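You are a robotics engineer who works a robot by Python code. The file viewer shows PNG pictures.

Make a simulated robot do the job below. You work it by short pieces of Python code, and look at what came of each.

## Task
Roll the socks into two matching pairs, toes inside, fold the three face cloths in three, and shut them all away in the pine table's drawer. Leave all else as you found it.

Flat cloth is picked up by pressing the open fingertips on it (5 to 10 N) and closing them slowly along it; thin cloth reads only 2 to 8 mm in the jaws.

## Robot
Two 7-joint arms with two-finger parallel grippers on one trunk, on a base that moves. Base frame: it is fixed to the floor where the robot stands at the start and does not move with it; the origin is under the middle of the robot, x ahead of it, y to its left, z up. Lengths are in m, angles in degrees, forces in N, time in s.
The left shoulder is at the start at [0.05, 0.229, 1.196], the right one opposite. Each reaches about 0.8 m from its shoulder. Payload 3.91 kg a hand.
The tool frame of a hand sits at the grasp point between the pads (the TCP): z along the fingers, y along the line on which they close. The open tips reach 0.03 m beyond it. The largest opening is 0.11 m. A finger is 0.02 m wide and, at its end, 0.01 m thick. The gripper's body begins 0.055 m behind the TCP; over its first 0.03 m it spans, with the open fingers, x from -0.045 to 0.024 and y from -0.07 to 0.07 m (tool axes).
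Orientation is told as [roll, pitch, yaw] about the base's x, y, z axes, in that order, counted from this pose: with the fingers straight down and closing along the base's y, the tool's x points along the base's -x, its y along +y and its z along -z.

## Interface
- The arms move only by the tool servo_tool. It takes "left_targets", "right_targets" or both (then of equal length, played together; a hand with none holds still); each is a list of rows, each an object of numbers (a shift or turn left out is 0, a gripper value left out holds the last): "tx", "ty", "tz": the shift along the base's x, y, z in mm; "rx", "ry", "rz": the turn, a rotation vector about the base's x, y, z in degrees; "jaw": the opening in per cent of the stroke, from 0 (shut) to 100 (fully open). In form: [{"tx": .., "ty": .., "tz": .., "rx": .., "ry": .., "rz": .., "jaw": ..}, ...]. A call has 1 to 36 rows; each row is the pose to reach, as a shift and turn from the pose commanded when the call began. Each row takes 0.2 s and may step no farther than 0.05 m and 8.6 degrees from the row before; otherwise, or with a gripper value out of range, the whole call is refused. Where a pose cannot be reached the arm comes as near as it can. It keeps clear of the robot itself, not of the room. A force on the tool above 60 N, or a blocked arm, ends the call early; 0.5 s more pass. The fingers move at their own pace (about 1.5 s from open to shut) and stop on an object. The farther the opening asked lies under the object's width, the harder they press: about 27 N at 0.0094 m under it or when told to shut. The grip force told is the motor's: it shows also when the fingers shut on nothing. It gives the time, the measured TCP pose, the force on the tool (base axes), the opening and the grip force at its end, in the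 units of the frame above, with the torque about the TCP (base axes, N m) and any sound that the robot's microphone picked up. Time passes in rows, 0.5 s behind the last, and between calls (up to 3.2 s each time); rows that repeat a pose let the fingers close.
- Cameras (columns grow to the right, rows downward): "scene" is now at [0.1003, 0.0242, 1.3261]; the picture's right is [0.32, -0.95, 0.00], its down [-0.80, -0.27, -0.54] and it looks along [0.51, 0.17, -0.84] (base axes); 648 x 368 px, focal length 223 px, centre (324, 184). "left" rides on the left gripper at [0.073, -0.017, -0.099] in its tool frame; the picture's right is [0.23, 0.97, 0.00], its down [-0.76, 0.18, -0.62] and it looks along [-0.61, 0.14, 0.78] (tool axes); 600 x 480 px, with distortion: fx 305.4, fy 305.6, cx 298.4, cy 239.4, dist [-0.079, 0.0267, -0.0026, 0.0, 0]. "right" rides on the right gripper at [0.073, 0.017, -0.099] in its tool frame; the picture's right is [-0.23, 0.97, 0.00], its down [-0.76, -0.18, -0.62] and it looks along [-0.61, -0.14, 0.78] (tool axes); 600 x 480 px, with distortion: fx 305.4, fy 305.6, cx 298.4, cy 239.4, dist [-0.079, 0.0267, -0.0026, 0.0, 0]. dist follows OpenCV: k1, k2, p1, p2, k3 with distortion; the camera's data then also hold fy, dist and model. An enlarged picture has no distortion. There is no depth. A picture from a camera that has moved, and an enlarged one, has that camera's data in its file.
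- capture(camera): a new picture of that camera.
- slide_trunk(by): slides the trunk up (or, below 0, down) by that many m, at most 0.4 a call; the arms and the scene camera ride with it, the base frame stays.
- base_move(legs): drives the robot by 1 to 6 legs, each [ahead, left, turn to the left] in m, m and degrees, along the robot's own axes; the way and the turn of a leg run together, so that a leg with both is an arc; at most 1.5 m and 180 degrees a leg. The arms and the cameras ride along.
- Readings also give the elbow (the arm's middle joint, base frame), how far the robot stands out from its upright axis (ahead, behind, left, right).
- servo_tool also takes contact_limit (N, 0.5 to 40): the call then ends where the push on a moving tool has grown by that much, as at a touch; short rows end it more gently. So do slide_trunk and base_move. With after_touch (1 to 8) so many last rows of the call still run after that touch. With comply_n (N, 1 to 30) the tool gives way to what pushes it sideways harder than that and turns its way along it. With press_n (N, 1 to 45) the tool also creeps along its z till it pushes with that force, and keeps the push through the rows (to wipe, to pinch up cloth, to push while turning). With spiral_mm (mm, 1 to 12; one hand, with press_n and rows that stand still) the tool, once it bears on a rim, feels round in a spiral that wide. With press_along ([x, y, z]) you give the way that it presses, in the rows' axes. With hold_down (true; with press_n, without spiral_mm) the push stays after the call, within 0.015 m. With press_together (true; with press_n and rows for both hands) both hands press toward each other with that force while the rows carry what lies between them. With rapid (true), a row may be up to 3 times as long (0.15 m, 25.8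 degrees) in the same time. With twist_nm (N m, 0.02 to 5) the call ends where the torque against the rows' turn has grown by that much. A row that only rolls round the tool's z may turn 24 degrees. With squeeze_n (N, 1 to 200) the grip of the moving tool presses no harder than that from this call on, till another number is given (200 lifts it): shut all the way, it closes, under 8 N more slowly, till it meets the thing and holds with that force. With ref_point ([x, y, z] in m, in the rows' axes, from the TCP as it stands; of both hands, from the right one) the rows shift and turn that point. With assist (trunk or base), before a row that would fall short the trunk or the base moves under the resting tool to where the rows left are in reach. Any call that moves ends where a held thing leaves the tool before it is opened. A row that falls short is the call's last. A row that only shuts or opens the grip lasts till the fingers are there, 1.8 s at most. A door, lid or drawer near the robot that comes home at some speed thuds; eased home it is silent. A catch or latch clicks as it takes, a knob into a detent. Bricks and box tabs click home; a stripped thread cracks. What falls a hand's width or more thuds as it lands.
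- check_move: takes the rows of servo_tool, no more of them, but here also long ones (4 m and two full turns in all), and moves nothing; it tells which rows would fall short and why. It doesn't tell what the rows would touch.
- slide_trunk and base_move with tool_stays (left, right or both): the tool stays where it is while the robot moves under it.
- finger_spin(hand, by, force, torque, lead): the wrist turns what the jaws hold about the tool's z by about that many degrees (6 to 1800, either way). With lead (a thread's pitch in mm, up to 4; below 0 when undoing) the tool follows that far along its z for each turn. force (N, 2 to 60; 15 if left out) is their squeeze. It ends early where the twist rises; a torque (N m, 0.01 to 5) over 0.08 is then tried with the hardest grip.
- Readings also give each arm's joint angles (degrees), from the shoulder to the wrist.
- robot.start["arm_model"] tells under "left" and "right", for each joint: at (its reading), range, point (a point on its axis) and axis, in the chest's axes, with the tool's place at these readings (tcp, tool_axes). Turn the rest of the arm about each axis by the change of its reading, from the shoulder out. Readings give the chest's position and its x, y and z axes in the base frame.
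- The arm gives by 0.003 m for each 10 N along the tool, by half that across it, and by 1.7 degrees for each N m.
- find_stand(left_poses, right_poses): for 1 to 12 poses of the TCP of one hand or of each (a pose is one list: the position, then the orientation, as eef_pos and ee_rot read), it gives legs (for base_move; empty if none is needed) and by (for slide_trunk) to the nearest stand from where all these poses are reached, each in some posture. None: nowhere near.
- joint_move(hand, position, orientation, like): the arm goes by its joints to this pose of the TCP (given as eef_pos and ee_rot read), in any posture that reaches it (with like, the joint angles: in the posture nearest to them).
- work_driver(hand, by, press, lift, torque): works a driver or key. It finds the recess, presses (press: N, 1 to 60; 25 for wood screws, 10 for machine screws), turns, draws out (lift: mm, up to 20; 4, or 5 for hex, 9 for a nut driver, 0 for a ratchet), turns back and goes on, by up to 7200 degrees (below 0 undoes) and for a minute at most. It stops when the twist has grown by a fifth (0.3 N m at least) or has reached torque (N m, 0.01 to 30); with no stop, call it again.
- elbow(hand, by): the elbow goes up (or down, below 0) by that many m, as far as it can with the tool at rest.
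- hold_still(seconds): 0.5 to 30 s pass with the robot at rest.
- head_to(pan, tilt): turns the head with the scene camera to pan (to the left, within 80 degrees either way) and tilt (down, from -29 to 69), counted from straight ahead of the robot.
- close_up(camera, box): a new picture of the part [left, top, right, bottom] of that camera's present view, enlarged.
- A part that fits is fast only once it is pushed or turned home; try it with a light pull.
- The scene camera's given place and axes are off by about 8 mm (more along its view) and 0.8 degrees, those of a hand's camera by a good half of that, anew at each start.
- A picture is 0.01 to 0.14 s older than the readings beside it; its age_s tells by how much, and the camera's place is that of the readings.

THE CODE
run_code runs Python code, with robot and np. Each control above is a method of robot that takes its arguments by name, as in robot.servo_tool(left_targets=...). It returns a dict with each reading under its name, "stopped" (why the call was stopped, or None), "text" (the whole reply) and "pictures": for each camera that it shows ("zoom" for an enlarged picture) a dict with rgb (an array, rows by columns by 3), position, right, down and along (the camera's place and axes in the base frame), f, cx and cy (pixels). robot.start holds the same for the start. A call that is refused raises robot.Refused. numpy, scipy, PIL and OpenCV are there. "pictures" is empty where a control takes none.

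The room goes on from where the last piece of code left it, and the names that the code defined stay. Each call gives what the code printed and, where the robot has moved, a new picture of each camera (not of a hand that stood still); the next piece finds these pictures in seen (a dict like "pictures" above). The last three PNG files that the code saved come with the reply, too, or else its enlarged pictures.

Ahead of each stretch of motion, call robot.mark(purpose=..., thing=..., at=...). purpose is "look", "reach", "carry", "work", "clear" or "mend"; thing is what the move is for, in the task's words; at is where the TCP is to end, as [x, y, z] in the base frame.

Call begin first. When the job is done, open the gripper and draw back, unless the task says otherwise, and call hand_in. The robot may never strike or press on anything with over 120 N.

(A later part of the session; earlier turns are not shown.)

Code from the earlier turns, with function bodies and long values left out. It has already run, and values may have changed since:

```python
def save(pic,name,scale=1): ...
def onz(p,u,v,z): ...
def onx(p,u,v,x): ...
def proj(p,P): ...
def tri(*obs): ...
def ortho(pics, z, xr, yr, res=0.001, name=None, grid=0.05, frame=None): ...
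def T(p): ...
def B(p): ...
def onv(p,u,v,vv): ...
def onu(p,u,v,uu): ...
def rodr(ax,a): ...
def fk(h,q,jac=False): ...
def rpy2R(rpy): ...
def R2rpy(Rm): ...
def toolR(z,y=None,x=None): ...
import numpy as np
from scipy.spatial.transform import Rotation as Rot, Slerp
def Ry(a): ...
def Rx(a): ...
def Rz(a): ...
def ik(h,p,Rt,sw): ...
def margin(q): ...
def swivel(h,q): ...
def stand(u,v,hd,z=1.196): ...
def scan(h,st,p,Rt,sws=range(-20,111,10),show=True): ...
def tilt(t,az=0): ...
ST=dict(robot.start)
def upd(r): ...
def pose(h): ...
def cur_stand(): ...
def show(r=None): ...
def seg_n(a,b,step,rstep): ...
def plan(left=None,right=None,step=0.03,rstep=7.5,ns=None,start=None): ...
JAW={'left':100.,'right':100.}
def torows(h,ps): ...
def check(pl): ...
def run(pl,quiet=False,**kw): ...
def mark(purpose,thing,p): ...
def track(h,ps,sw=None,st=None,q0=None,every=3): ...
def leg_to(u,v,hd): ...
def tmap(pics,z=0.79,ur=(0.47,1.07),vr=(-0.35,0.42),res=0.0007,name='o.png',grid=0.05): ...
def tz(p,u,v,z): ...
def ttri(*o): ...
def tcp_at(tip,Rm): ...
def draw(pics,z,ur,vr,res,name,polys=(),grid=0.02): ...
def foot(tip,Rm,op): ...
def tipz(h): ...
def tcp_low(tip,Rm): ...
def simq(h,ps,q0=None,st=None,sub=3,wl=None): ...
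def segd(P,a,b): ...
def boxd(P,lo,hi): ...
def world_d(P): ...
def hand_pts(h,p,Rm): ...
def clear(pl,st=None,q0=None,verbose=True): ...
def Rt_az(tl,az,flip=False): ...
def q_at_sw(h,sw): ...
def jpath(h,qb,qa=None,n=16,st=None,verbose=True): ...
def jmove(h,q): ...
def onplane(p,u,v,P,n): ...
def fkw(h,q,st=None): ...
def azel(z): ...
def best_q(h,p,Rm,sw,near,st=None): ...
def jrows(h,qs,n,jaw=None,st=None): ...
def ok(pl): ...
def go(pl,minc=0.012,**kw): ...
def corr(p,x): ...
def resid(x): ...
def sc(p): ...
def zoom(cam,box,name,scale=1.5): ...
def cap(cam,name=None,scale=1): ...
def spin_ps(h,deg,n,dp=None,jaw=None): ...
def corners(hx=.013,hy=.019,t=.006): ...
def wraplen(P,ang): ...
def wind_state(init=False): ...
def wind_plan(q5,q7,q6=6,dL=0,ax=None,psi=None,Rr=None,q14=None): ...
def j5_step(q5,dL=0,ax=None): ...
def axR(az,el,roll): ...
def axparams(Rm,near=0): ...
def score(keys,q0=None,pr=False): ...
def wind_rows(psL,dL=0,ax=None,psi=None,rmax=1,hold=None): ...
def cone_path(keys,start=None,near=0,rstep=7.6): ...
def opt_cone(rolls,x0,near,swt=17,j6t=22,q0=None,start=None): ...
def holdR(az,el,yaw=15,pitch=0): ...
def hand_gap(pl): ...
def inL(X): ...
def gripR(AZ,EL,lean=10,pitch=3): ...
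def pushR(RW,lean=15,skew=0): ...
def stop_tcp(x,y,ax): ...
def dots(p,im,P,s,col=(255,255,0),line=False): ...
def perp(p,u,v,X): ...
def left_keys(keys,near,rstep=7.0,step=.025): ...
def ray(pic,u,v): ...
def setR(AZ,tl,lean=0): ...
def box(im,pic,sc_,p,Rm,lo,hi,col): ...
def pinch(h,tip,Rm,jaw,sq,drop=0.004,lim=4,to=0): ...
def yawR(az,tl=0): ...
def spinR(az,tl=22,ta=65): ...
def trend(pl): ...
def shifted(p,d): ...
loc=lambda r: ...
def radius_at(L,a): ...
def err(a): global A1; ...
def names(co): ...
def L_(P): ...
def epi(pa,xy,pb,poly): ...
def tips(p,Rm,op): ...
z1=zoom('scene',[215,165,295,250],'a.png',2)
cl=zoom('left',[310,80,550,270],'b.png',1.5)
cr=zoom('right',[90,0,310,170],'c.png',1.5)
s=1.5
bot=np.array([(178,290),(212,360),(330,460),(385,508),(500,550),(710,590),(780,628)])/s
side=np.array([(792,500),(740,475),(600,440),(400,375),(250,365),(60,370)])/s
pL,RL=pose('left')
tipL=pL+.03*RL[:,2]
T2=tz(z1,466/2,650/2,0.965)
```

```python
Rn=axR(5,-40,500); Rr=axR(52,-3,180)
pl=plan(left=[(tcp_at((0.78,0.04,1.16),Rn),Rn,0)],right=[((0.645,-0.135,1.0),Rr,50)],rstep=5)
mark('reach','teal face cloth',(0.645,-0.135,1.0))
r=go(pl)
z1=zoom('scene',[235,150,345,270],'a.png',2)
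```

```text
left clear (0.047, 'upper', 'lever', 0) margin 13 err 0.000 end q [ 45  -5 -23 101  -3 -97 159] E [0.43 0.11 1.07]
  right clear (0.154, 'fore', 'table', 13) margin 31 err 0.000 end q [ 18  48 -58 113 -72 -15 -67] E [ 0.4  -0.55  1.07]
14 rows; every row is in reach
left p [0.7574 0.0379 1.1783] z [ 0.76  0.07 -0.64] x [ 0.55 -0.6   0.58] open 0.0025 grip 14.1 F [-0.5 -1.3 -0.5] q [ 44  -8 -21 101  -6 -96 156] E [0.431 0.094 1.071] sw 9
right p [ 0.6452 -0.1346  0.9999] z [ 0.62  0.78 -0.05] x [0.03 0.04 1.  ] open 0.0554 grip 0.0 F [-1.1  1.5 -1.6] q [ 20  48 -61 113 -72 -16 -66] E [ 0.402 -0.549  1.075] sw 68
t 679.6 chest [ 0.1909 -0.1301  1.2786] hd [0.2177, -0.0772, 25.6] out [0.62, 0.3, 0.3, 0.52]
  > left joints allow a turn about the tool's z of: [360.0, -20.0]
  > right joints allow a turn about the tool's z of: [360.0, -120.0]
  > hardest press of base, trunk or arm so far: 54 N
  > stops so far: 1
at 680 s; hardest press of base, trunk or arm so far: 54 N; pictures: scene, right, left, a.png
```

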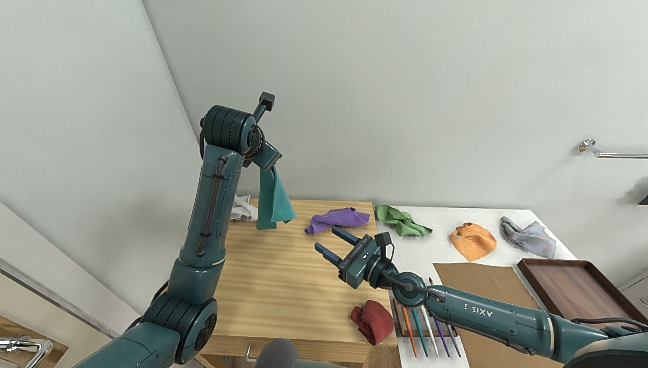

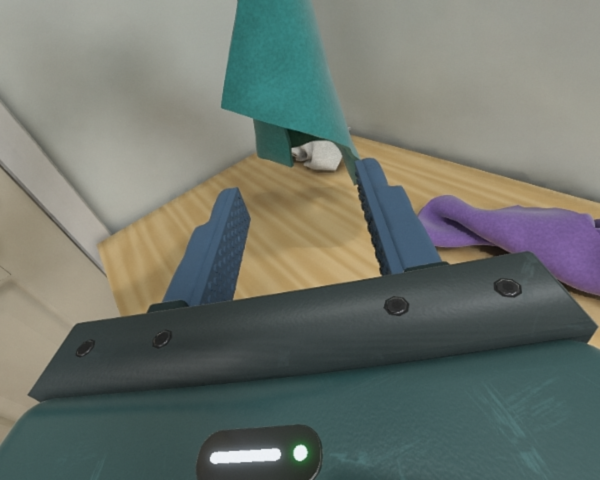

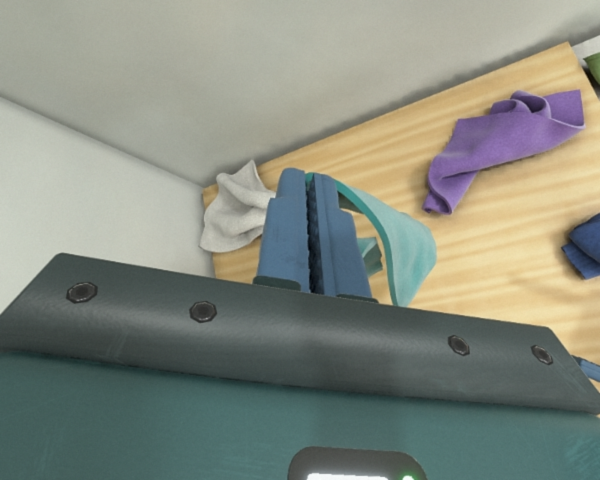

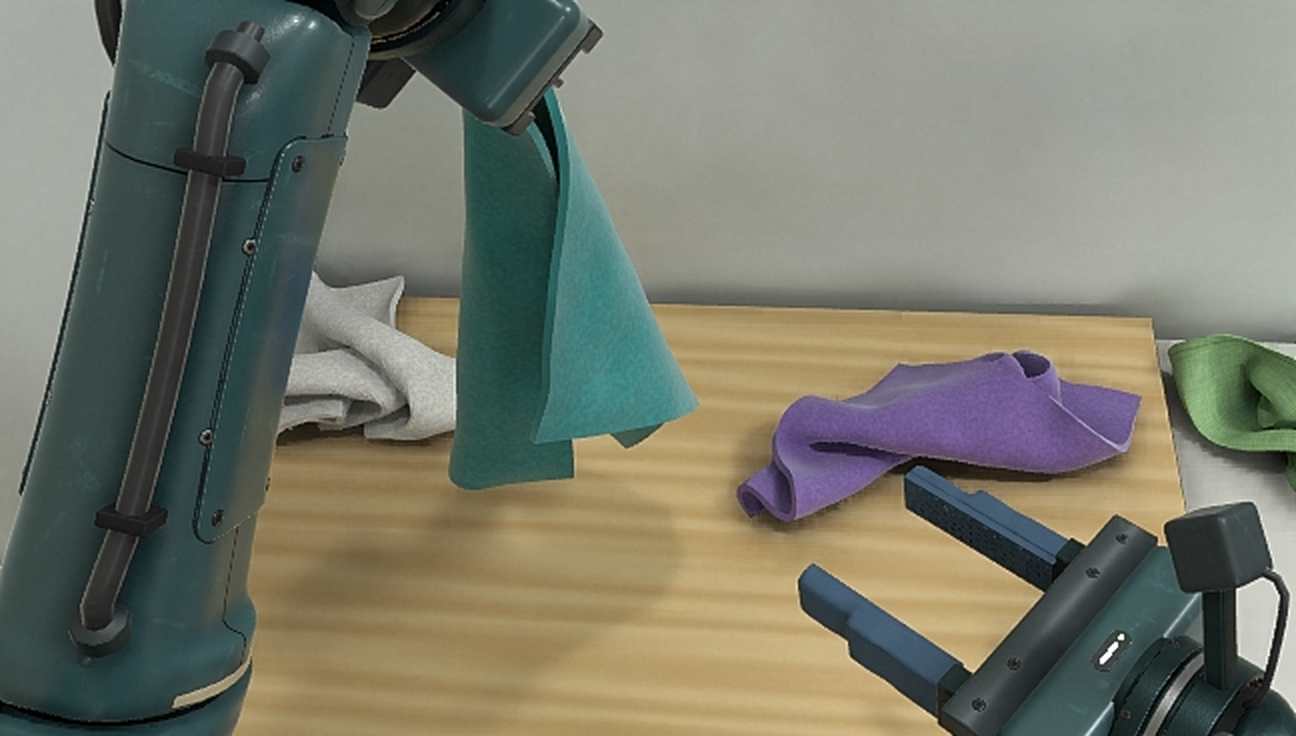

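```python
cr=zoom('right',[190,20,390,180],'b.png',1.5); cl=zoom('left',[320,160,460,320],'c.png',1.5); z1=zoom('scene',[250,195,305,235],'a.png',2)
```

```text
at 682 s; hardest press of base, trunk or arm so far: 54 N; pictures: b.png, c.png, a.png
```

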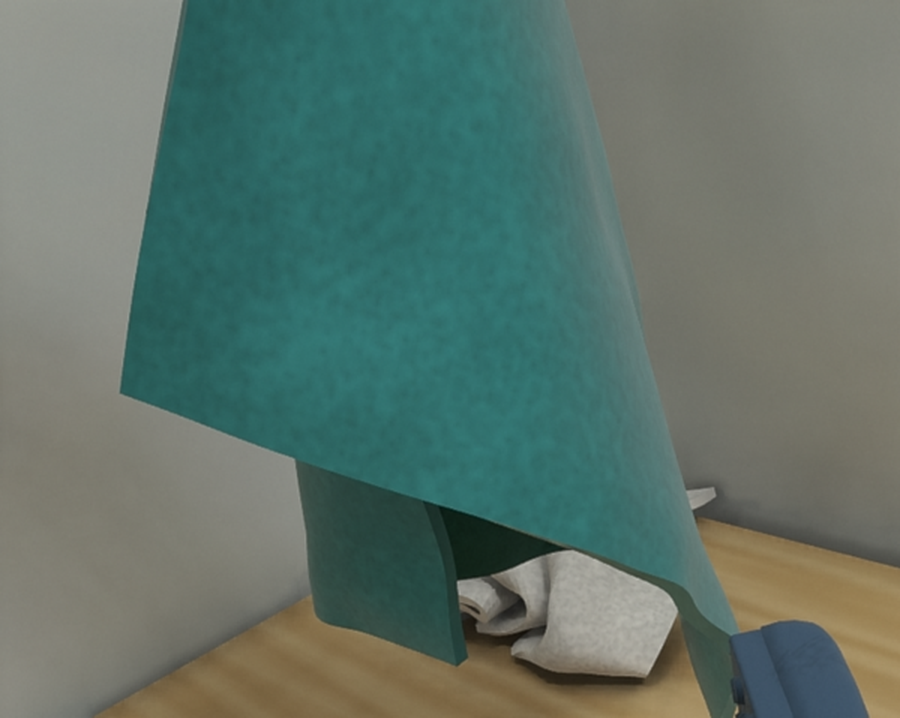

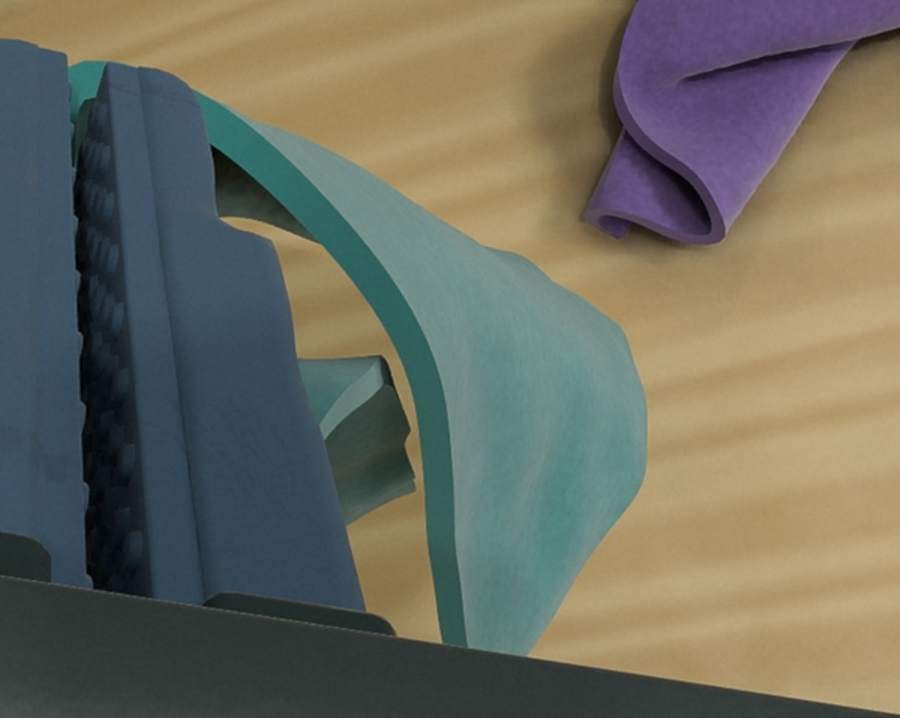

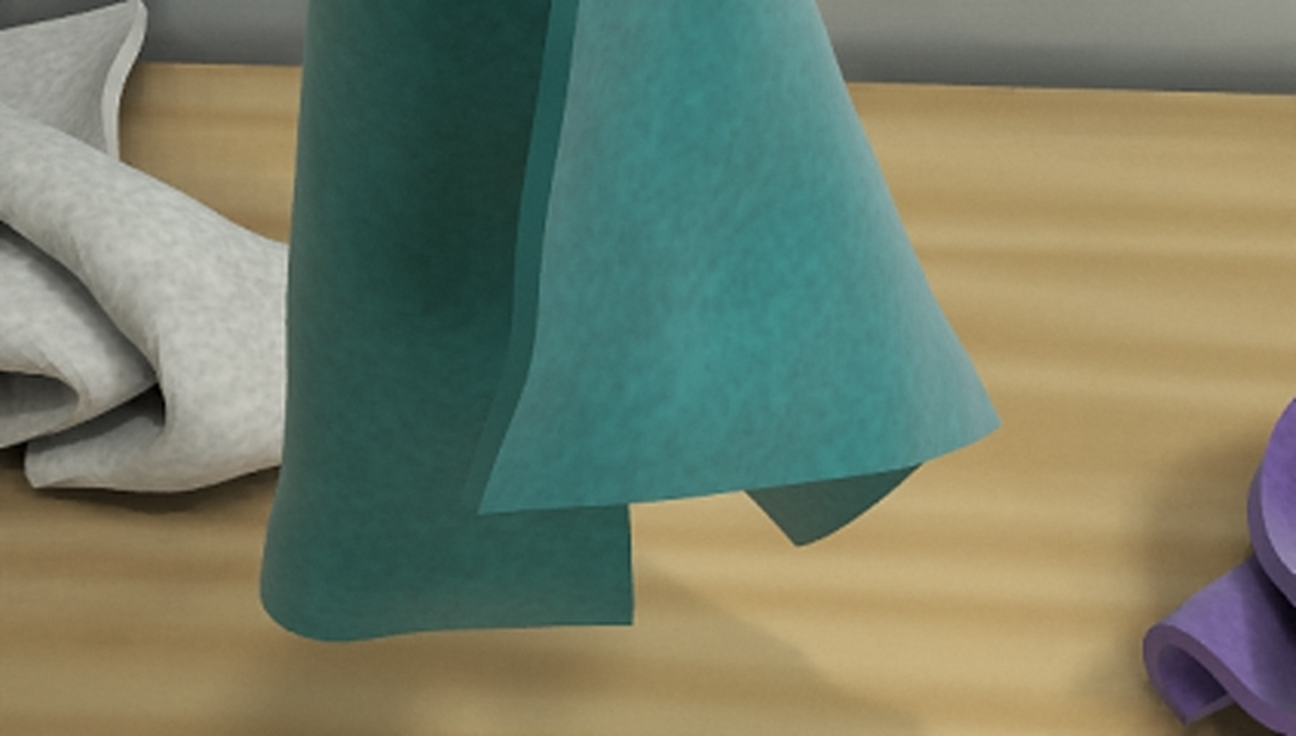

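```python
s=1.5
T2,e=ttri((z1,480/2,512/2),(cr,121/s,393/s)); print('T2',T2,e)
print('T4',ttri((z1,632/2,624/2),(cr,460/s,664/s)))
bot=np.array([(121,393),(300,460),(430,502),(570,548),(680,585),(730,635)])/s
for xy in ((560,508),(640,502),(740,491),(840,476),(920,462),(998,427)): print(xy,*epi(z1,(xy[0]/2,xy[1]/2),cr,bot))
side=np.array([(121,393),(150,200),(186,0)])/s
for xy in ((505,440),(530,370),(542,250),(565,100)): print('side',xy,*epi(z1,(xy[0]/2,xy[1]/2),cr,side))
```

```text
T2 [0.691  0.037  1.0089] 0.0057
T4 (array([0.748 , 0.039 , 0.9182]), np.float64(0.0065))
(560, 508) [0.6874 0.0244 1.0128] 0.0046
(640, 502) [0.6838 0.0121 1.0167] 0.0033
(740, 491) [ 0.6798 -0.0029  1.0217] 0.0015
(840, 476) [ 0.6808 -0.0164  1.022 ] 0.0
(920, 462) [ 0.6939 -0.0245  1.0107] 0.0001
(998, 427) [ 0.7194 -0.0306  0.9907] 0.0001
side (505, 440) [0.6945 0.0347 1.0126] 0.0005
side (530, 370) [0.699  0.0309 1.0218] 0.0001
side (542, 250) [0.7084 0.0292 1.0365] 0.0001
side (565, 100) [0.7202 0.0259 1.0547] 0.0002
at 682 s; hardest press of base, trunk or arm so far: 54 N; pictures: none, as the robot has not moved
```

```python
botl=np.array([(500,700),(530,655),(590,550),(645,480),(645,390),(620,325),(530,260)])/s
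for xy in ((200,423),(300,460),(430,502),(570,548),(680,585)): print(xy,*epi(cr,(xy[0]/s,xy[1]/s),cl,botl))
sidel=np.array([(468,760),(460,645),(450,450),(425,330),(340,210),(220,105)])/s
for xy in ((121,393),(135,300),(150,200),(186,0)): print('side',xy,*epi(cr,(xy[0]/s,xy[1]/s),cl,sidel))
```

```text
(200, 423) [0.7002 0.0165 1.0074] 0.0
(300, 460) [0.7114 0.0046 0.9975] 0.0001
(430, 502) [ 0.7269 -0.0113  0.9853] 0.0
(570, 548) [ 0.7453 -0.0265  0.9705] 0.0001
(680, 585) [ 0.768  -0.0305  0.9527] 0.0
side (121, 393) [0.6912 0.0248 1.0155] 0.0
side (135, 300) [0.699  0.0223 1.0288] 0.0002
side (150, 200) [0.7074 0.0198 1.0422] 0.0
side (186, 0) [0.7228 0.0149 1.0663] 0.0002
at 682 s; hardest press of base, trunk or arm so far: 54 N; pictures: none, as the robot has not moved
```

```python
from scipy.spatial.distance import cdist
def arm_balls(h,q,st=None):
    c,Rc=st or cur_stand(); tcp,Rm,pts=fk(h,np.array(q,float)); p=Rc@tcp+c; Rm=Rc@Rm; S,E,W=[Rc@pts[k]+c for k in (1,3,5)]
    f=np.linspace(0,1,7)[:,None]; s_=-1 if h=='left' else 1
    P=[S+(E-S)*f,E+(W-E)*f,W+(p-.10*Rm[:,2]-W)*f[::2],p+np.array([[-.012,y,-.075] for y in(-.045,0,.045)]+[[.085,.017*s_,-.105],[-.05,0,-.10]])@Rm.T]
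    return np.vstack(P),np.r_[[.062]*7,[.055]*7,[.048]*4,[.04]*3,.028,.025]
def arm_gap(qL,qR,st=None):
    a,ra=arm_balls('left',qL,st); b,rb=arm_balls('right',qR,st); return (cdist(a[3:],b[3:])-ra[3:,None]-rb[None,3:]).min()
def world_gap(h,q,st=None):
    a,ra=arm_balls(h,q,st); c,_=st or cur_stand()
    g=min((dv-ra).min() for dv in world_d(a).values())
    return min(g,(np.linalg.norm(a[5:,:2]-c[:2],axis=1)-.12-ra[5:]).min())
stn=cur_stand(); off=np.array([-.089,-.015,-.145]); res=[]
for azL in (25,35,45,55):
  for elL in (-45,-35):
    for u in (.76,.80,.84):
      for v in (-.06,0,.06):
        tip=np.array([u,v,1.14]); Rl=axR(azL,elL,480); Ls=[x for x in scan('left',stn,tcp_at(tip,Rl),Rl,range(10,71,20),False) if margin(x[1])>12 and x[1][5]<0 and world_gap('left',x[1],stn)>.03]
        if not Ls: continue
        t2=tip+Rz(np.radians(azL-5))@off
        for ro in (0,180):
            Rr=axR(azL-46+22,-15,ro); pr_=t2+[0,0,.025]+.005*Rr[:,2]
            Rs_=[x for x in scan('right',stn,pr_-.06*Rr[:,2],Rr,range(30,91,20),False) if margin(x[1])>12 and world_gap('right',x[1],stn)>.03]
            Rg_=[x for x in scan('right',stn,pr_,Rr,range(30,91,20),False) if margin(x[1])>12]
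            for l in Ls:
                for r_ in Rs_:
                    g2=[arm_gap(l[1],y[1],stn) for y in Rg_ if y[0]==r_[0]]
                    if g2: res.append((min(arm_gap(l[1],r_[1],stn),g2[0]),azL,elL,u,v,ro,l[0],r_[0],np.round(l[1]).astype(int),np.round(r_[1]).astype(int)))
res.sort(key=lambda x:-x[0])
for ro in (0,180):
    for x in [x for x in res if x[5]==ro][:10]: print('%.3f'%x[0],*x[1:])
print([ (round(x[0],3),)+x[1:] for x in res if x[6]<=30 and x[5]==0][:6])
```

```text
0.047 55 -45 0.84 0.06 0 70 90 [  84   -6  -71   46   26 -100 -153] [  70   27 -102  100  -15  -55  100]
0.047 45 -45 0.84 0 0 70 90 [  83   -9  -72   49   27  -97 -157] [  70   30 -104  108  -15  -69  102]
0.047 45 -45 0.84 0.06 0 70 90 [  82    1  -71   58   28  -98 -158] [  71   19 -105   99  -11  -72  103]
0.047 35 -45 0.8 -0.06 0 70 90 [  81   -8  -73   65   28 -102 -155] [  70   31 -109  119  -15  -90  107]
0.047 55 -45 0.84 0.06 0 70 70 [  84   -6  -71   46   26 -100 -153] [ 53  28 -81 100 -17 -50  81]
0.047 35 -45 0.8 0 0 70 90 [  80    2  -72   74   29 -102 -157] [  71   19 -110  110  -10  -93  108]
0.047 45 -45 0.84 0.06 0 70 70 [  82    1  -71   58   28  -98 -158] [ 55  20 -86  99 -18 -68  87]
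0.047 45 -45 0.84 0 0 70 70 [  83   -9  -72   49   27  -97 -157] [ 51  31 -82 108 -20 -64  85]
0.047 35 -45 0.8 0 0 70 70 [  80    2  -72   74   29 -102 -157] [ 55  22 -92 110 -21 -88  92]
0.047 35 -45 0.8 -0.06 0 70 70 [  81   -8  -73   65   28 -102 -155] [ 50  33 -88 119 -24 -84  90]
0.015 55 -45 0.84 0.06 180 70 90 [  84   -6  -71   46   26 -100 -153] [  70   27 -102  100  -15  -55  -80]
0.015 45 -45 0.84 0 180 70 90 [  83   -9  -72   49   27  -97 -157] [  70   30 -104  108  -15  -69  -78]
0.015 45 -45 0.84 0.06 180 70 90 [  82    1  -71   58   28  -98 -158] [  71   19 -105   99  -11  -72  -77]
0.015 35 -45 0.8 -0.06 180 70 90 [  81   -8  -73   65   28 -102 -155] [  70   31 -109  119  -15  -90  -73]
0.015 35 -45 0.8 0 180 70 90 [  80    2  -72   74   29 -102 -157] [  71   19 -110  110  -10  -93  -72]
0.015 45 -45 0.84 0 180 70 70 [  83   -9  -72   49   27  -97 -157] [ 51  31 -82 108 -20 -64 -95]
0.015 45 -45 0.84 0.06 180 70 70 [  82    1  -71   58   28  -98 -158] [ 55  20 -86  99 -18 -68 -93]
0.015 55 -45 0.84 0.06 180 70 70 [  84   -6  -71   46   26 -100 -153] [ 53  28 -81 100 -17 -50 -99]
0.015 35 -45 0.8 0 180 70 70 [  80    2  -72   74   29 -102 -157] [ 55  22 -92 110 -21 -88 -88]
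0.015 35 -45 0.8 -0.06 180 70 70 [  81   -8  -73   65   28 -102 -155] [ 50  33 -88 119 -24 -84 -90]
[(np.float64(-0.052), 25, -35, 0.8, 0.06, 0, 10, 30, array([ 43, -11, -25,  92, -25, -92, 154]), array([  31,   -4,  -67,   91,  135,   86, -107])), (np.float64(-0.052), 25, -35, 0.8, 0.06, 0, 10, 50, array([ 43, -11, -25,  92, -25, -92, 154]), array([ 45,   0, -81,  91, 149,  95, -96])), (np.float64(-0.052), 25, -35, 0.8, 0.06, 0, 10, 90, array([ 43, -11, -25,  92, -25, -92, 154]), array([  72,   -3, -109,   91,    1, -102,  112])), (np.float64(-0.052), 25, -35, 0.8, 0.06, 0, 10, 70, array([ 43, -11, -25,  92, -25, -92, 154]), array([  59,    0,  -95,   91,  -15, -101,   97])), (np.float64(-0.052), 25, -35, 0.8, 0.06, 0, 10, 50, array([ 43, -11, -25,  92, -25, -92, 154]), array([ 45,   0, -81,  91, -31, -95,  84])), (np.float64(-0.052), 25, -35, 0.8, 0.06, 0, 10, 30, array([ 43, -11, -25,  92, -25, -92, 154]), array([ 31,  -4, -67,  91, -45, -86,  73]))]
at 682 s; hardest press of base, trunk or arm so far: 54 N; pictures: none, as the robot has not moved
```

```python
pL,RL=pose('left'); tipL=pL+.03*RL[:,2]; T2=np.array([0.691,0.025,1.015]); eT=np.array([.52,-.16,.84])
def simgap(pl):
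    w,o=clear(pl); n=len(next(iter(pl.values())))
    qs={h:([x[0] for x in o[h]] if h in o else [np.array(ST[h+'_joint angles'])]*n) for h in ('left','right')}
    g=[arm_gap(a,b) for a,b in zip(qs['left'],qs['right'])]; print('  arm gap %.3f at %d'%(min(g),int(np.argmin(g)))); return min(g)
for d,azr in (((.05,-.06,0),18),((.06,-.08,0),12),((.05,-.06,0),25)):
    d=np.array(d); Rr=axR(azr,-3,180); fw=Rr[:,2]; rt=np.cross(fw,[0,0,1]); rt/=np.linalg.norm(rt)
    g=T2+d+0.022*eT; cen=g+0.032*rt
    pl=plan(left=[(pL+d,RL,0),(pL+d,RL,0)],right=[(cen-0.07*fw,Rr,100),(cen+0.01*fw,Rr,100)],rstep=5); simgap(pl); print(check(pl)['text'][:300])
```

```text
left clear (0.18, 'upper', 'lever', 0) margin 8 err 0.000 end q [ 51 -15 -24  83 -10 -89 161] E [0.45 0.06 1.11]
  right clear (0.159, 'fore', 'table', 0) margin 30 err 0.001 end q [ 36  20 -64  93 -43 -52 -96] E [ 0.47 -0.4   1.04]
  arm gap 0.036 at 9
10 rows; every row is in reach
every row is in reach
  left clear (0.181, 'upper', 'lever', 0) margin 6 err 0.000 end q [ 53 -17 -25  78 -11 -87 163] E [0.46 0.05 1.12]
  right clear (0.159, 'fore', 'table', 0) margin 29 err 0.001 end q [ 35  19 -62  93 -45 -56 -97] E [ 0.47 -0.4   1.04]
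  arm gap 0.036 at 10
11 rows; every row is in reach
every row is in reach
  left clear (0.181, 'upper', 'lever', 0) margin 8 err 0.000 end q [ 51 -15 -24  83 -10 -89 161] E [0.45 0.06 1.11]
  right clear (0.16, 'fore', 'table', 0) margin 30 err 0.001 end q [ 38  23 -66  93 -41 -44 -94] E [ 0.48 -0.42  1.05]
  arm gap 0.037 at 8
9 rows; every row is in reach
every row is in reach
at 682 s; hardest press of base, trunk or arm so far: 54 N; pictures: scene
```

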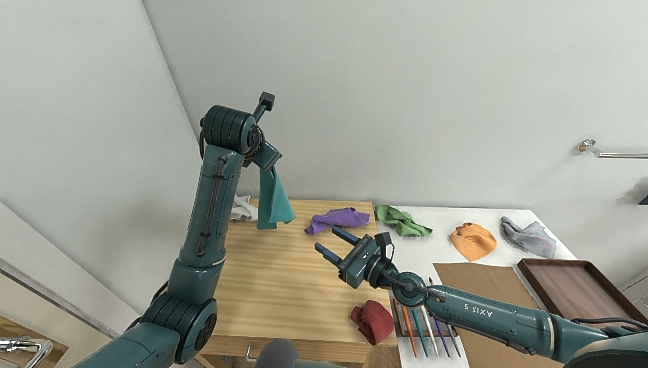

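```python
d=np.array([.06,-.08,0.005]); Rr=axR(10,-3,180); fw=Rr[:,2]; rt=np.cross(fw,[0,0,1]); rt/=np.linalg.norm(rt)
g=T2+d+0.022*eT; cen=g+0.032*rt
pl=plan(left=[(pL+d,RL,0)],right=[(cen-0.075*fw,Rr,100)],rstep=4.5); simgap(pl)
mark('reach','teal face cloth',cen)
r=go(pl)
z1=zoom('scene',[250,160,360,260],'a.png',2); cr=cap('right','b.png',1.5)
```

```text
left clear (0.179, 'upper', 'lever', 0) margin 6 err 0.000 end q [ 53 -17 -25  78 -11 -87 163] E [0.46 0.05 1.12]
  right clear (0.158, 'upper', 'white', 9) margin 29 err 0.000 end q [  26   23  -64  110  -49  -68 -101] E [ 0.43 -0.43  1.02]
  arm gap 0.076 at 9
  left clear (0.179, 'upper', 'lever', 0) margin 6 err 0.000 end q [ 53 -17 -25  78 -11 -87 163] E [0.46 0.05 1.12]
  right clear (0.158, 'upper', 'white', 9) margin 29 err 0.000 end q [  26   23  -64  110  -49  -68 -101] E [ 0.43 -0.43  1.02]
10 rows; every row is in reach
left p [ 0.8171 -0.0423  1.1838] z [ 0.77  0.07 -0.64] x [ 0.54 -0.6   0.58] open 0.0025 grip 14.1 F [-0.4 -1.3 -0.5] q [ 53 -17 -24  78 -11 -87 163] E [0.46  0.048 1.118] sw 10
right p [ 0.6938 -0.1029  1.0419] z [ 0.98  0.18 -0.05] x [0.05 0.01 1.  ] open 0.11 grip 0.0 F [-1.4  1.4 -1.7] q [  26   23  -64  110  -49  -68 -102] E [ 0.43  -0.425  1.019] sw 42
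t 684.8 chest [ 0.191  -0.1305  1.2789] hd [0.2177, -0.0772, 25.6] out [0.66, 0.3, 0.3, 0.4]
  > left joints allow a turn about the tool's z of: [360.0, -10.0]
  > right joints allow a turn about the tool's z of: [140.0, -140.0]
  > hardest press of base, trunk or arm so far: 54 N
  > stops so far: 1
at 685 s; hardest press of base, trunk or arm so far: 54 N; pictures: scene, right, left, a.png, b.png
```

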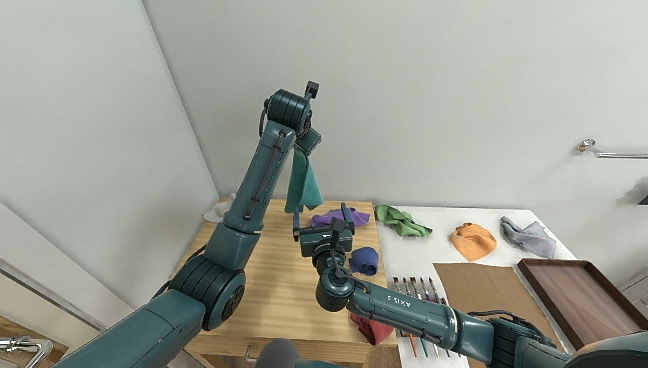

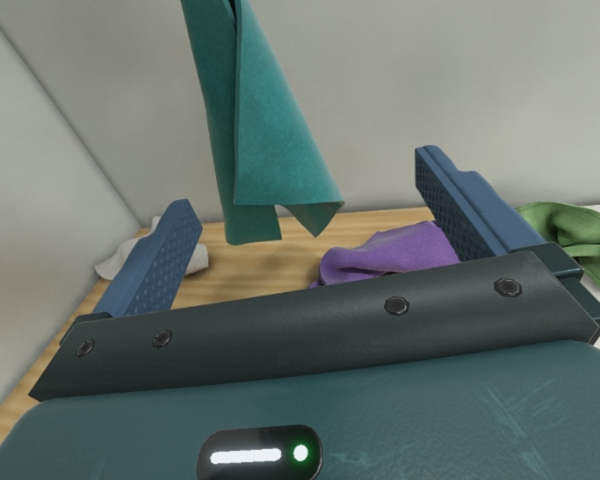

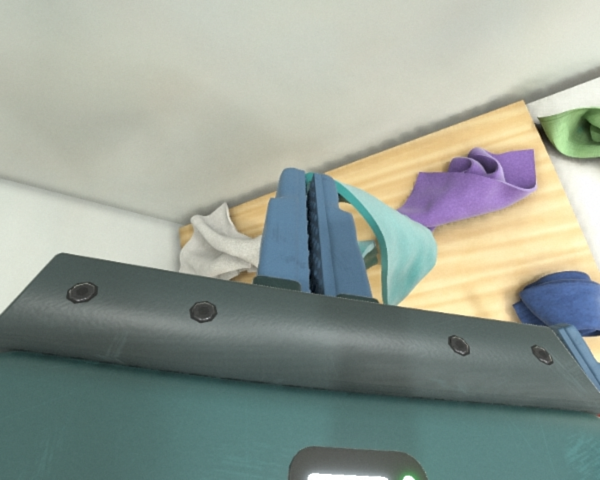

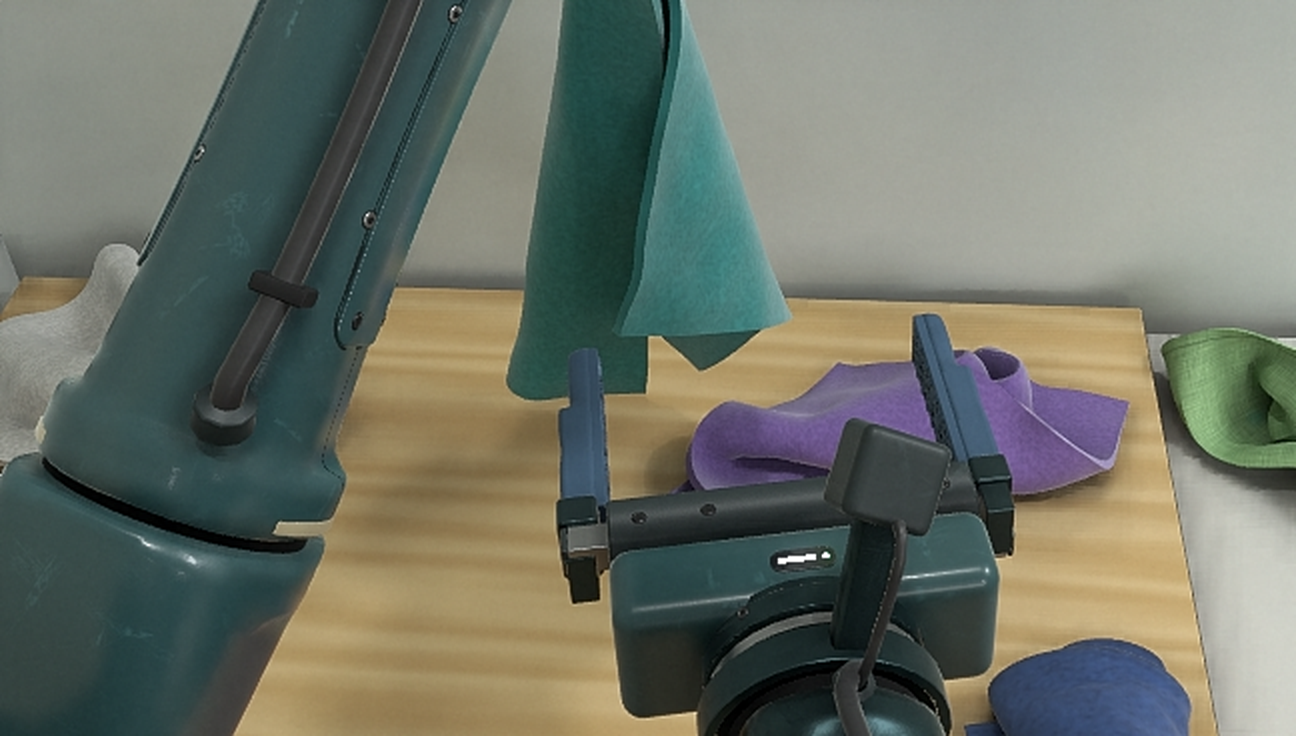

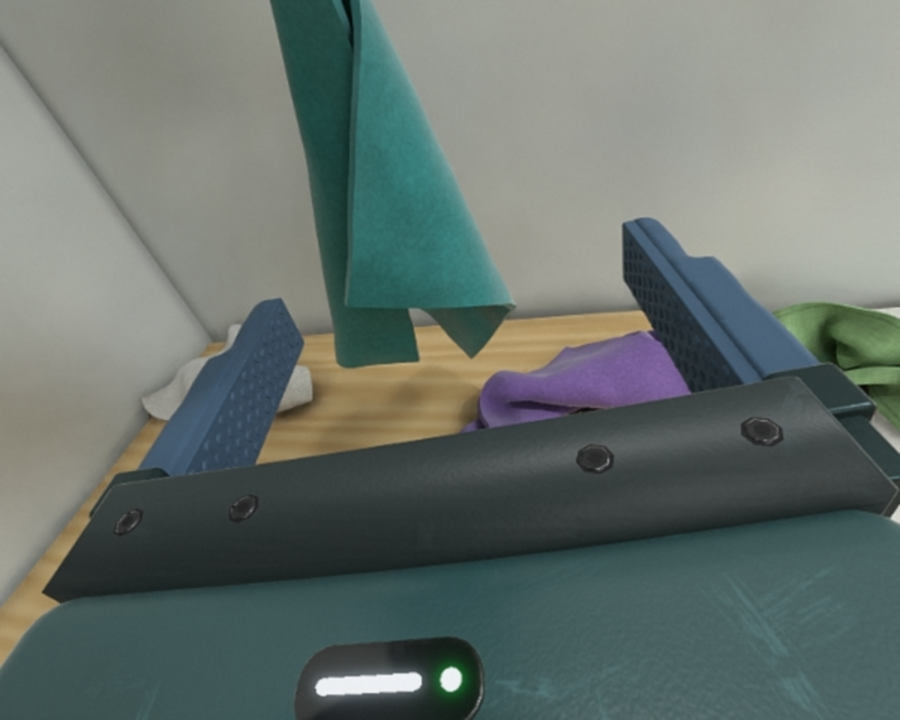

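```python
pR,RR=pose('right'); P=onplane(cr,346/1.5,305/1.5,T2+d,fw); print(P,T2+d,np.round(RR.T@(P-pR),3))
g=P+0.021*eT; cen=g+0.034*rt+0.006*fw
r=go(plan(right=[(cen,Rr,100)],step=.015),quiet=True)
r=run(plan(right=[(cen+0.004*fw,Rr,70),(cen+0.008*fw,Rr,40)],ns=[4,4]),squeeze_n=14)
cr=cap('right','b.png',1.5); z1=zoom('scene',[270,160,360,240],'a.png',2)
```

```text
[ 0.7493 -0.0448  1.0222] [ 0.751 -0.055  1.02 ] [-0.016 -0.047  0.066]
  right clear (0.158, 'upper', 'white', 0) margin 37 err 0.000 end q [ 34  17 -61  93 -45 -60 -99] E [ 0.47 -0.39  1.03]
6 rows; every row is in reach
left p [ 0.8171 -0.042   1.1834] z [ 0.76  0.07 -0.64] x [ 0.54 -0.6   0.58] open 0.0025 grip 13.6 F [-0.5 -1.3 -0.3] q [ 53 -17 -24  78 -11 -87 163] E [0.46  0.048 1.118] sw 10
right p [ 0.7797 -0.0802  1.0393] z [ 0.98  0.17 -0.05] x [0.05 0.01 1.  ] open 0.0438 grip 0.2 F [-1.5  1.8 -1.7] q [ 34  16 -61  92 -45 -59 -98] E [ 0.469 -0.386  1.035] sw 45
t 693.2 chest [ 0.1911 -0.1304  1.2789] hd [0.2177, -0.0772, 25.6] out [0.66, 0.3, 0.3, 0.37]
  > right joints allow a turn about the tool's z of: [130.0, -130.0]
  > hardest press of base, trunk or arm so far: 54 N
  > stops so far: 1
at 694 s; hardest press of base, trunk or arm so far: 54 N; pictures: scene, right, b.png, a.png
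```

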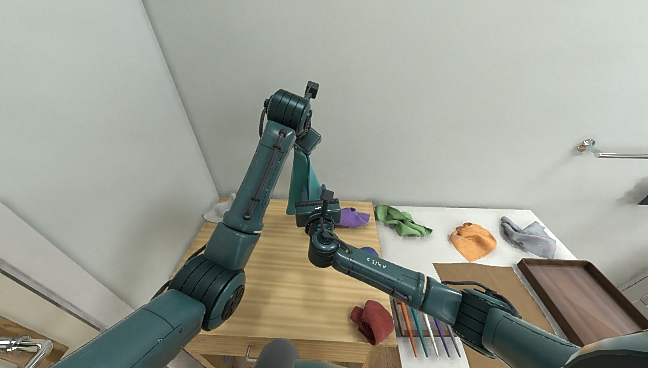

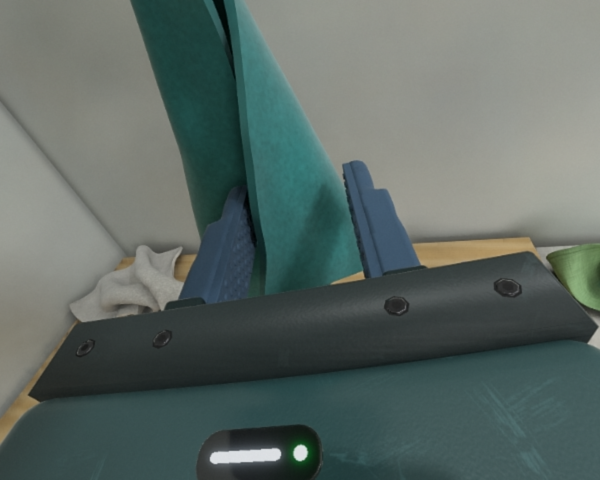

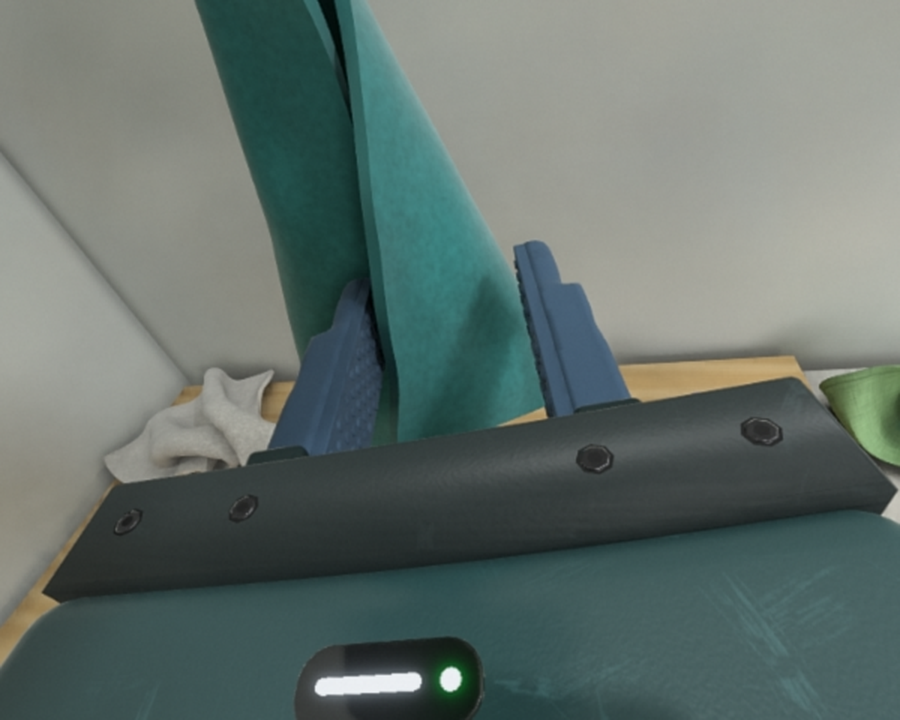

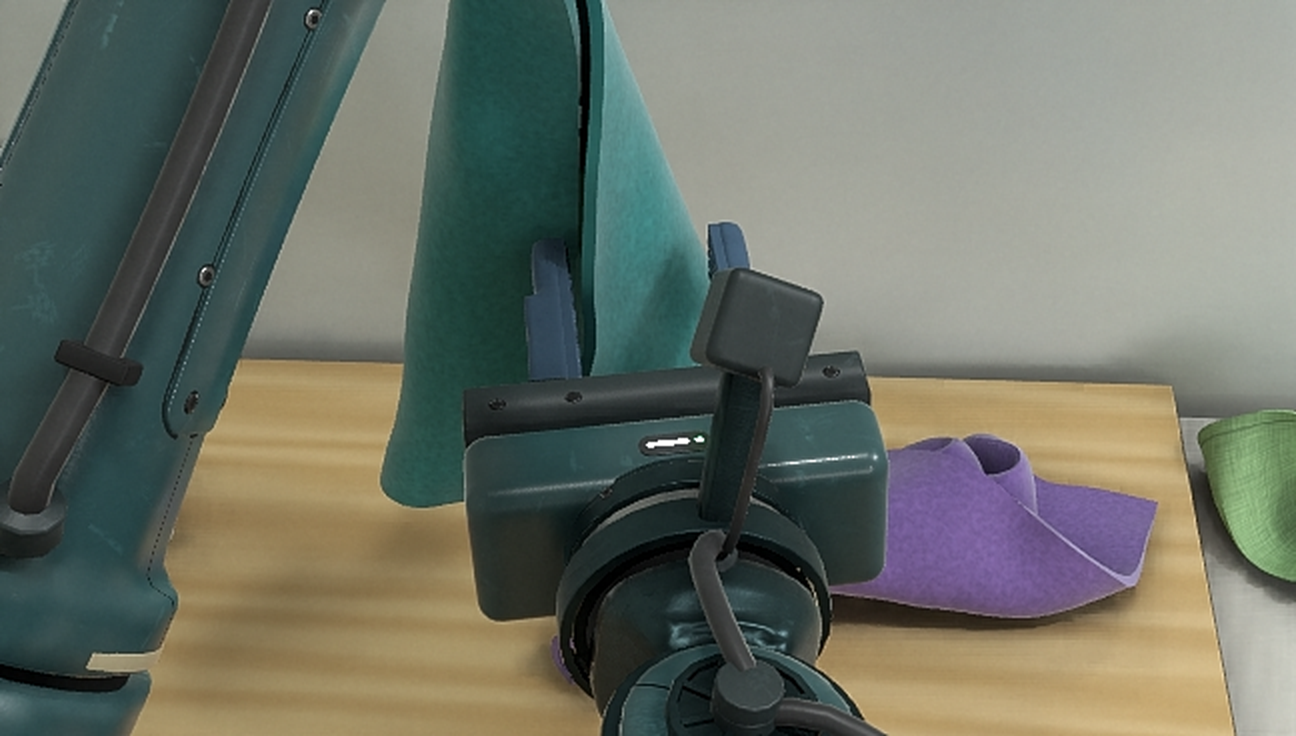

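```python
pc=cen+0.008*fw
r=run(plan(right=[(pc,Rr,18),(pc,Rr,0),(pc,Rr,0)],ns=[3,2,2]),squeeze_n=14)
cr=zoom('right',[180,60,420,300],'b.png',1.5)
```

```text
left p [ 0.8171 -0.042   1.1834] z [ 0.76  0.07 -0.64] x [ 0.54 -0.6   0.58] open 0.0025 grip 14.1 F [-0.3 -1.4 -0.3] q [ 53 -17 -24  78 -11 -87 163] E [0.46  0.048 1.118] sw 10
right p [ 0.7796 -0.0789  1.0393] z [ 0.98  0.17 -0.05] x [0.05 0.01 1.  ] open 0.0034 grip 14.2 F [-1.8  1.4 -1.9] q [ 34  16 -61  92 -45 -59 -98] E [ 0.469 -0.385  1.035] sw 45
t 696.6 chest [ 0.1911 -0.1304  1.2789] hd [0.2177, -0.0772, 25.6] out [0.66, 0.3, 0.3, 0.37]
  > left_mean force: [0.07, -1.46, -0.37]
  > right_mean force: [-2.05, 0.87, -1.92]
  > right joints allow a turn about the tool's z of: [130.0, -130.0]
  > hardest press of base, trunk or arm so far: 54 N
  > stops so far: 1
at 697 s; hardest press of base, trunk or arm so far: 54 N; pictures: scene, right, b.png
```

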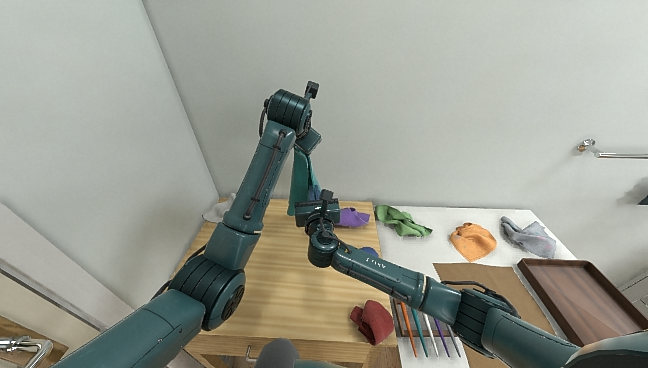

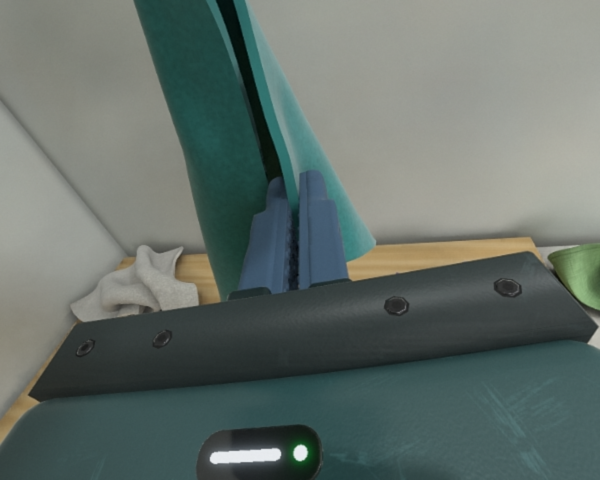

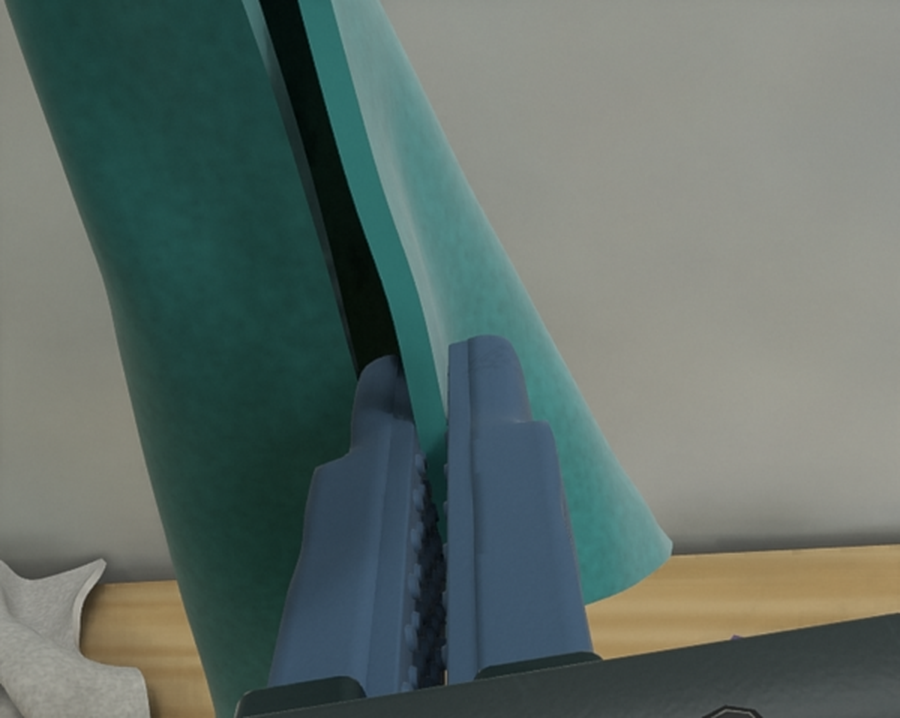

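```python
REF={'left':np.array([.01,0,.03]),'right':np.array([.01,0,.003])}
def edgeR(h,th,be,az=0,cam=1):
    "fingers for a held edge along v: th pitch toward far, be inward lean, cam=1 camera inward"
    d=tilt(th,0); i=np.array([0,-1. if h=='left' else 1.,0]); b=np.radians(be)
    return Rz(np.radians(az))@toolR(np.cos(b)*d+np.sin(b)*i,x=cam*(np.cos(b)*i-np.sin(b)*d))
def refp(h):
    p,Rm=pose(h); return p+Rm@REF[h]
def both(keys,step=.02,rstep=6,start=None):
    "keys: (mid, vector right->left, RL, RR[, jawL, jawR])"
    if start is None:
        a,b=refp('left'),refp('right'); prev=((a+b)/2,a-b,pose('left')[1],pose('right')[1],JAW['left'],JAW['right'])
    else: prev=start
    out={'left':[],'right':[]}
    for k in keys:
        k=(np.array(k[0],float),np.array(k[1],float),k[2],k[3])+(tuple(k[4:]) or prev[4:])
        rv=[Rot.from_matrix(k[i]@prev[i].T).as_rotvec() for i in (2,3)]
        n=int(max(1,np.ceil((np.linalg.norm(k[0]-prev[0])+np.linalg.norm(k[1]-prev[1])/2)/step),np.ceil(np.degrees(max(np.linalg.norm(x) for x in rv))/rstep)))
        for f in np.linspace(0,1,n+1)[1:]:
            m=prev[0]+(k[0]-prev[0])*f; w=prev[1]+(k[1]-prev[1])*f; w=w/np.linalg.norm(w)*((1-f)*np.linalg.norm(prev[1])+f*np.linalg.norm(k[1]))
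            for i,(h,sg) in enumerate((('left',1),('right',-1))):
                Rk=Rot.from_rotvec(rv[i]*f).as_matrix()@prev[2+i]
                out[h].append((m+sg*w/2-Rk@REF[h],Rk,prev[4+i]+(k[4+i]-prev[4+i])*f))
        prev=k
    return out
print(refp('left'),refp('right'),np.linalg.norm(refp('left')-refp('right')))
k1=((0.76,-0.04,1.125),np.array([.25,.72,.65])*.14,axR(-15,-42,470),axR(20,-25,215))
k2=((0.66,0.0,1.11),(0,.143,0),edgeR('left',42,32),edgeR('right',42,24))
pl=both([k1,k2]); hand_gap(pl); simgap(pl); print(check(pl)['text'][:300])
```

```text
[ 0.8455 -0.046   1.17  ] [ 0.7831 -0.0783  1.0491] 0.13982980067373058
hand gap 0.035 4
  left clear (0.053, 'upper', 'lever', 16) margin 8 err 0.001 end q [ 27  15  -3 117  53 -96  98] E [0.34 0.21 1.02]
  right clear (0.179, 'upper', 'white', 0) margin 2 err 0.001 end q [  87   35  -95  123   39  -69 -170] E [ 0.57 -0.46  1.26]
  arm gap 0.026 at 1
17 rows; every row is in reach
every row is in reach
at 697 s; hardest press of base, trunk or arm so far: 54 N; pictures: scene
```

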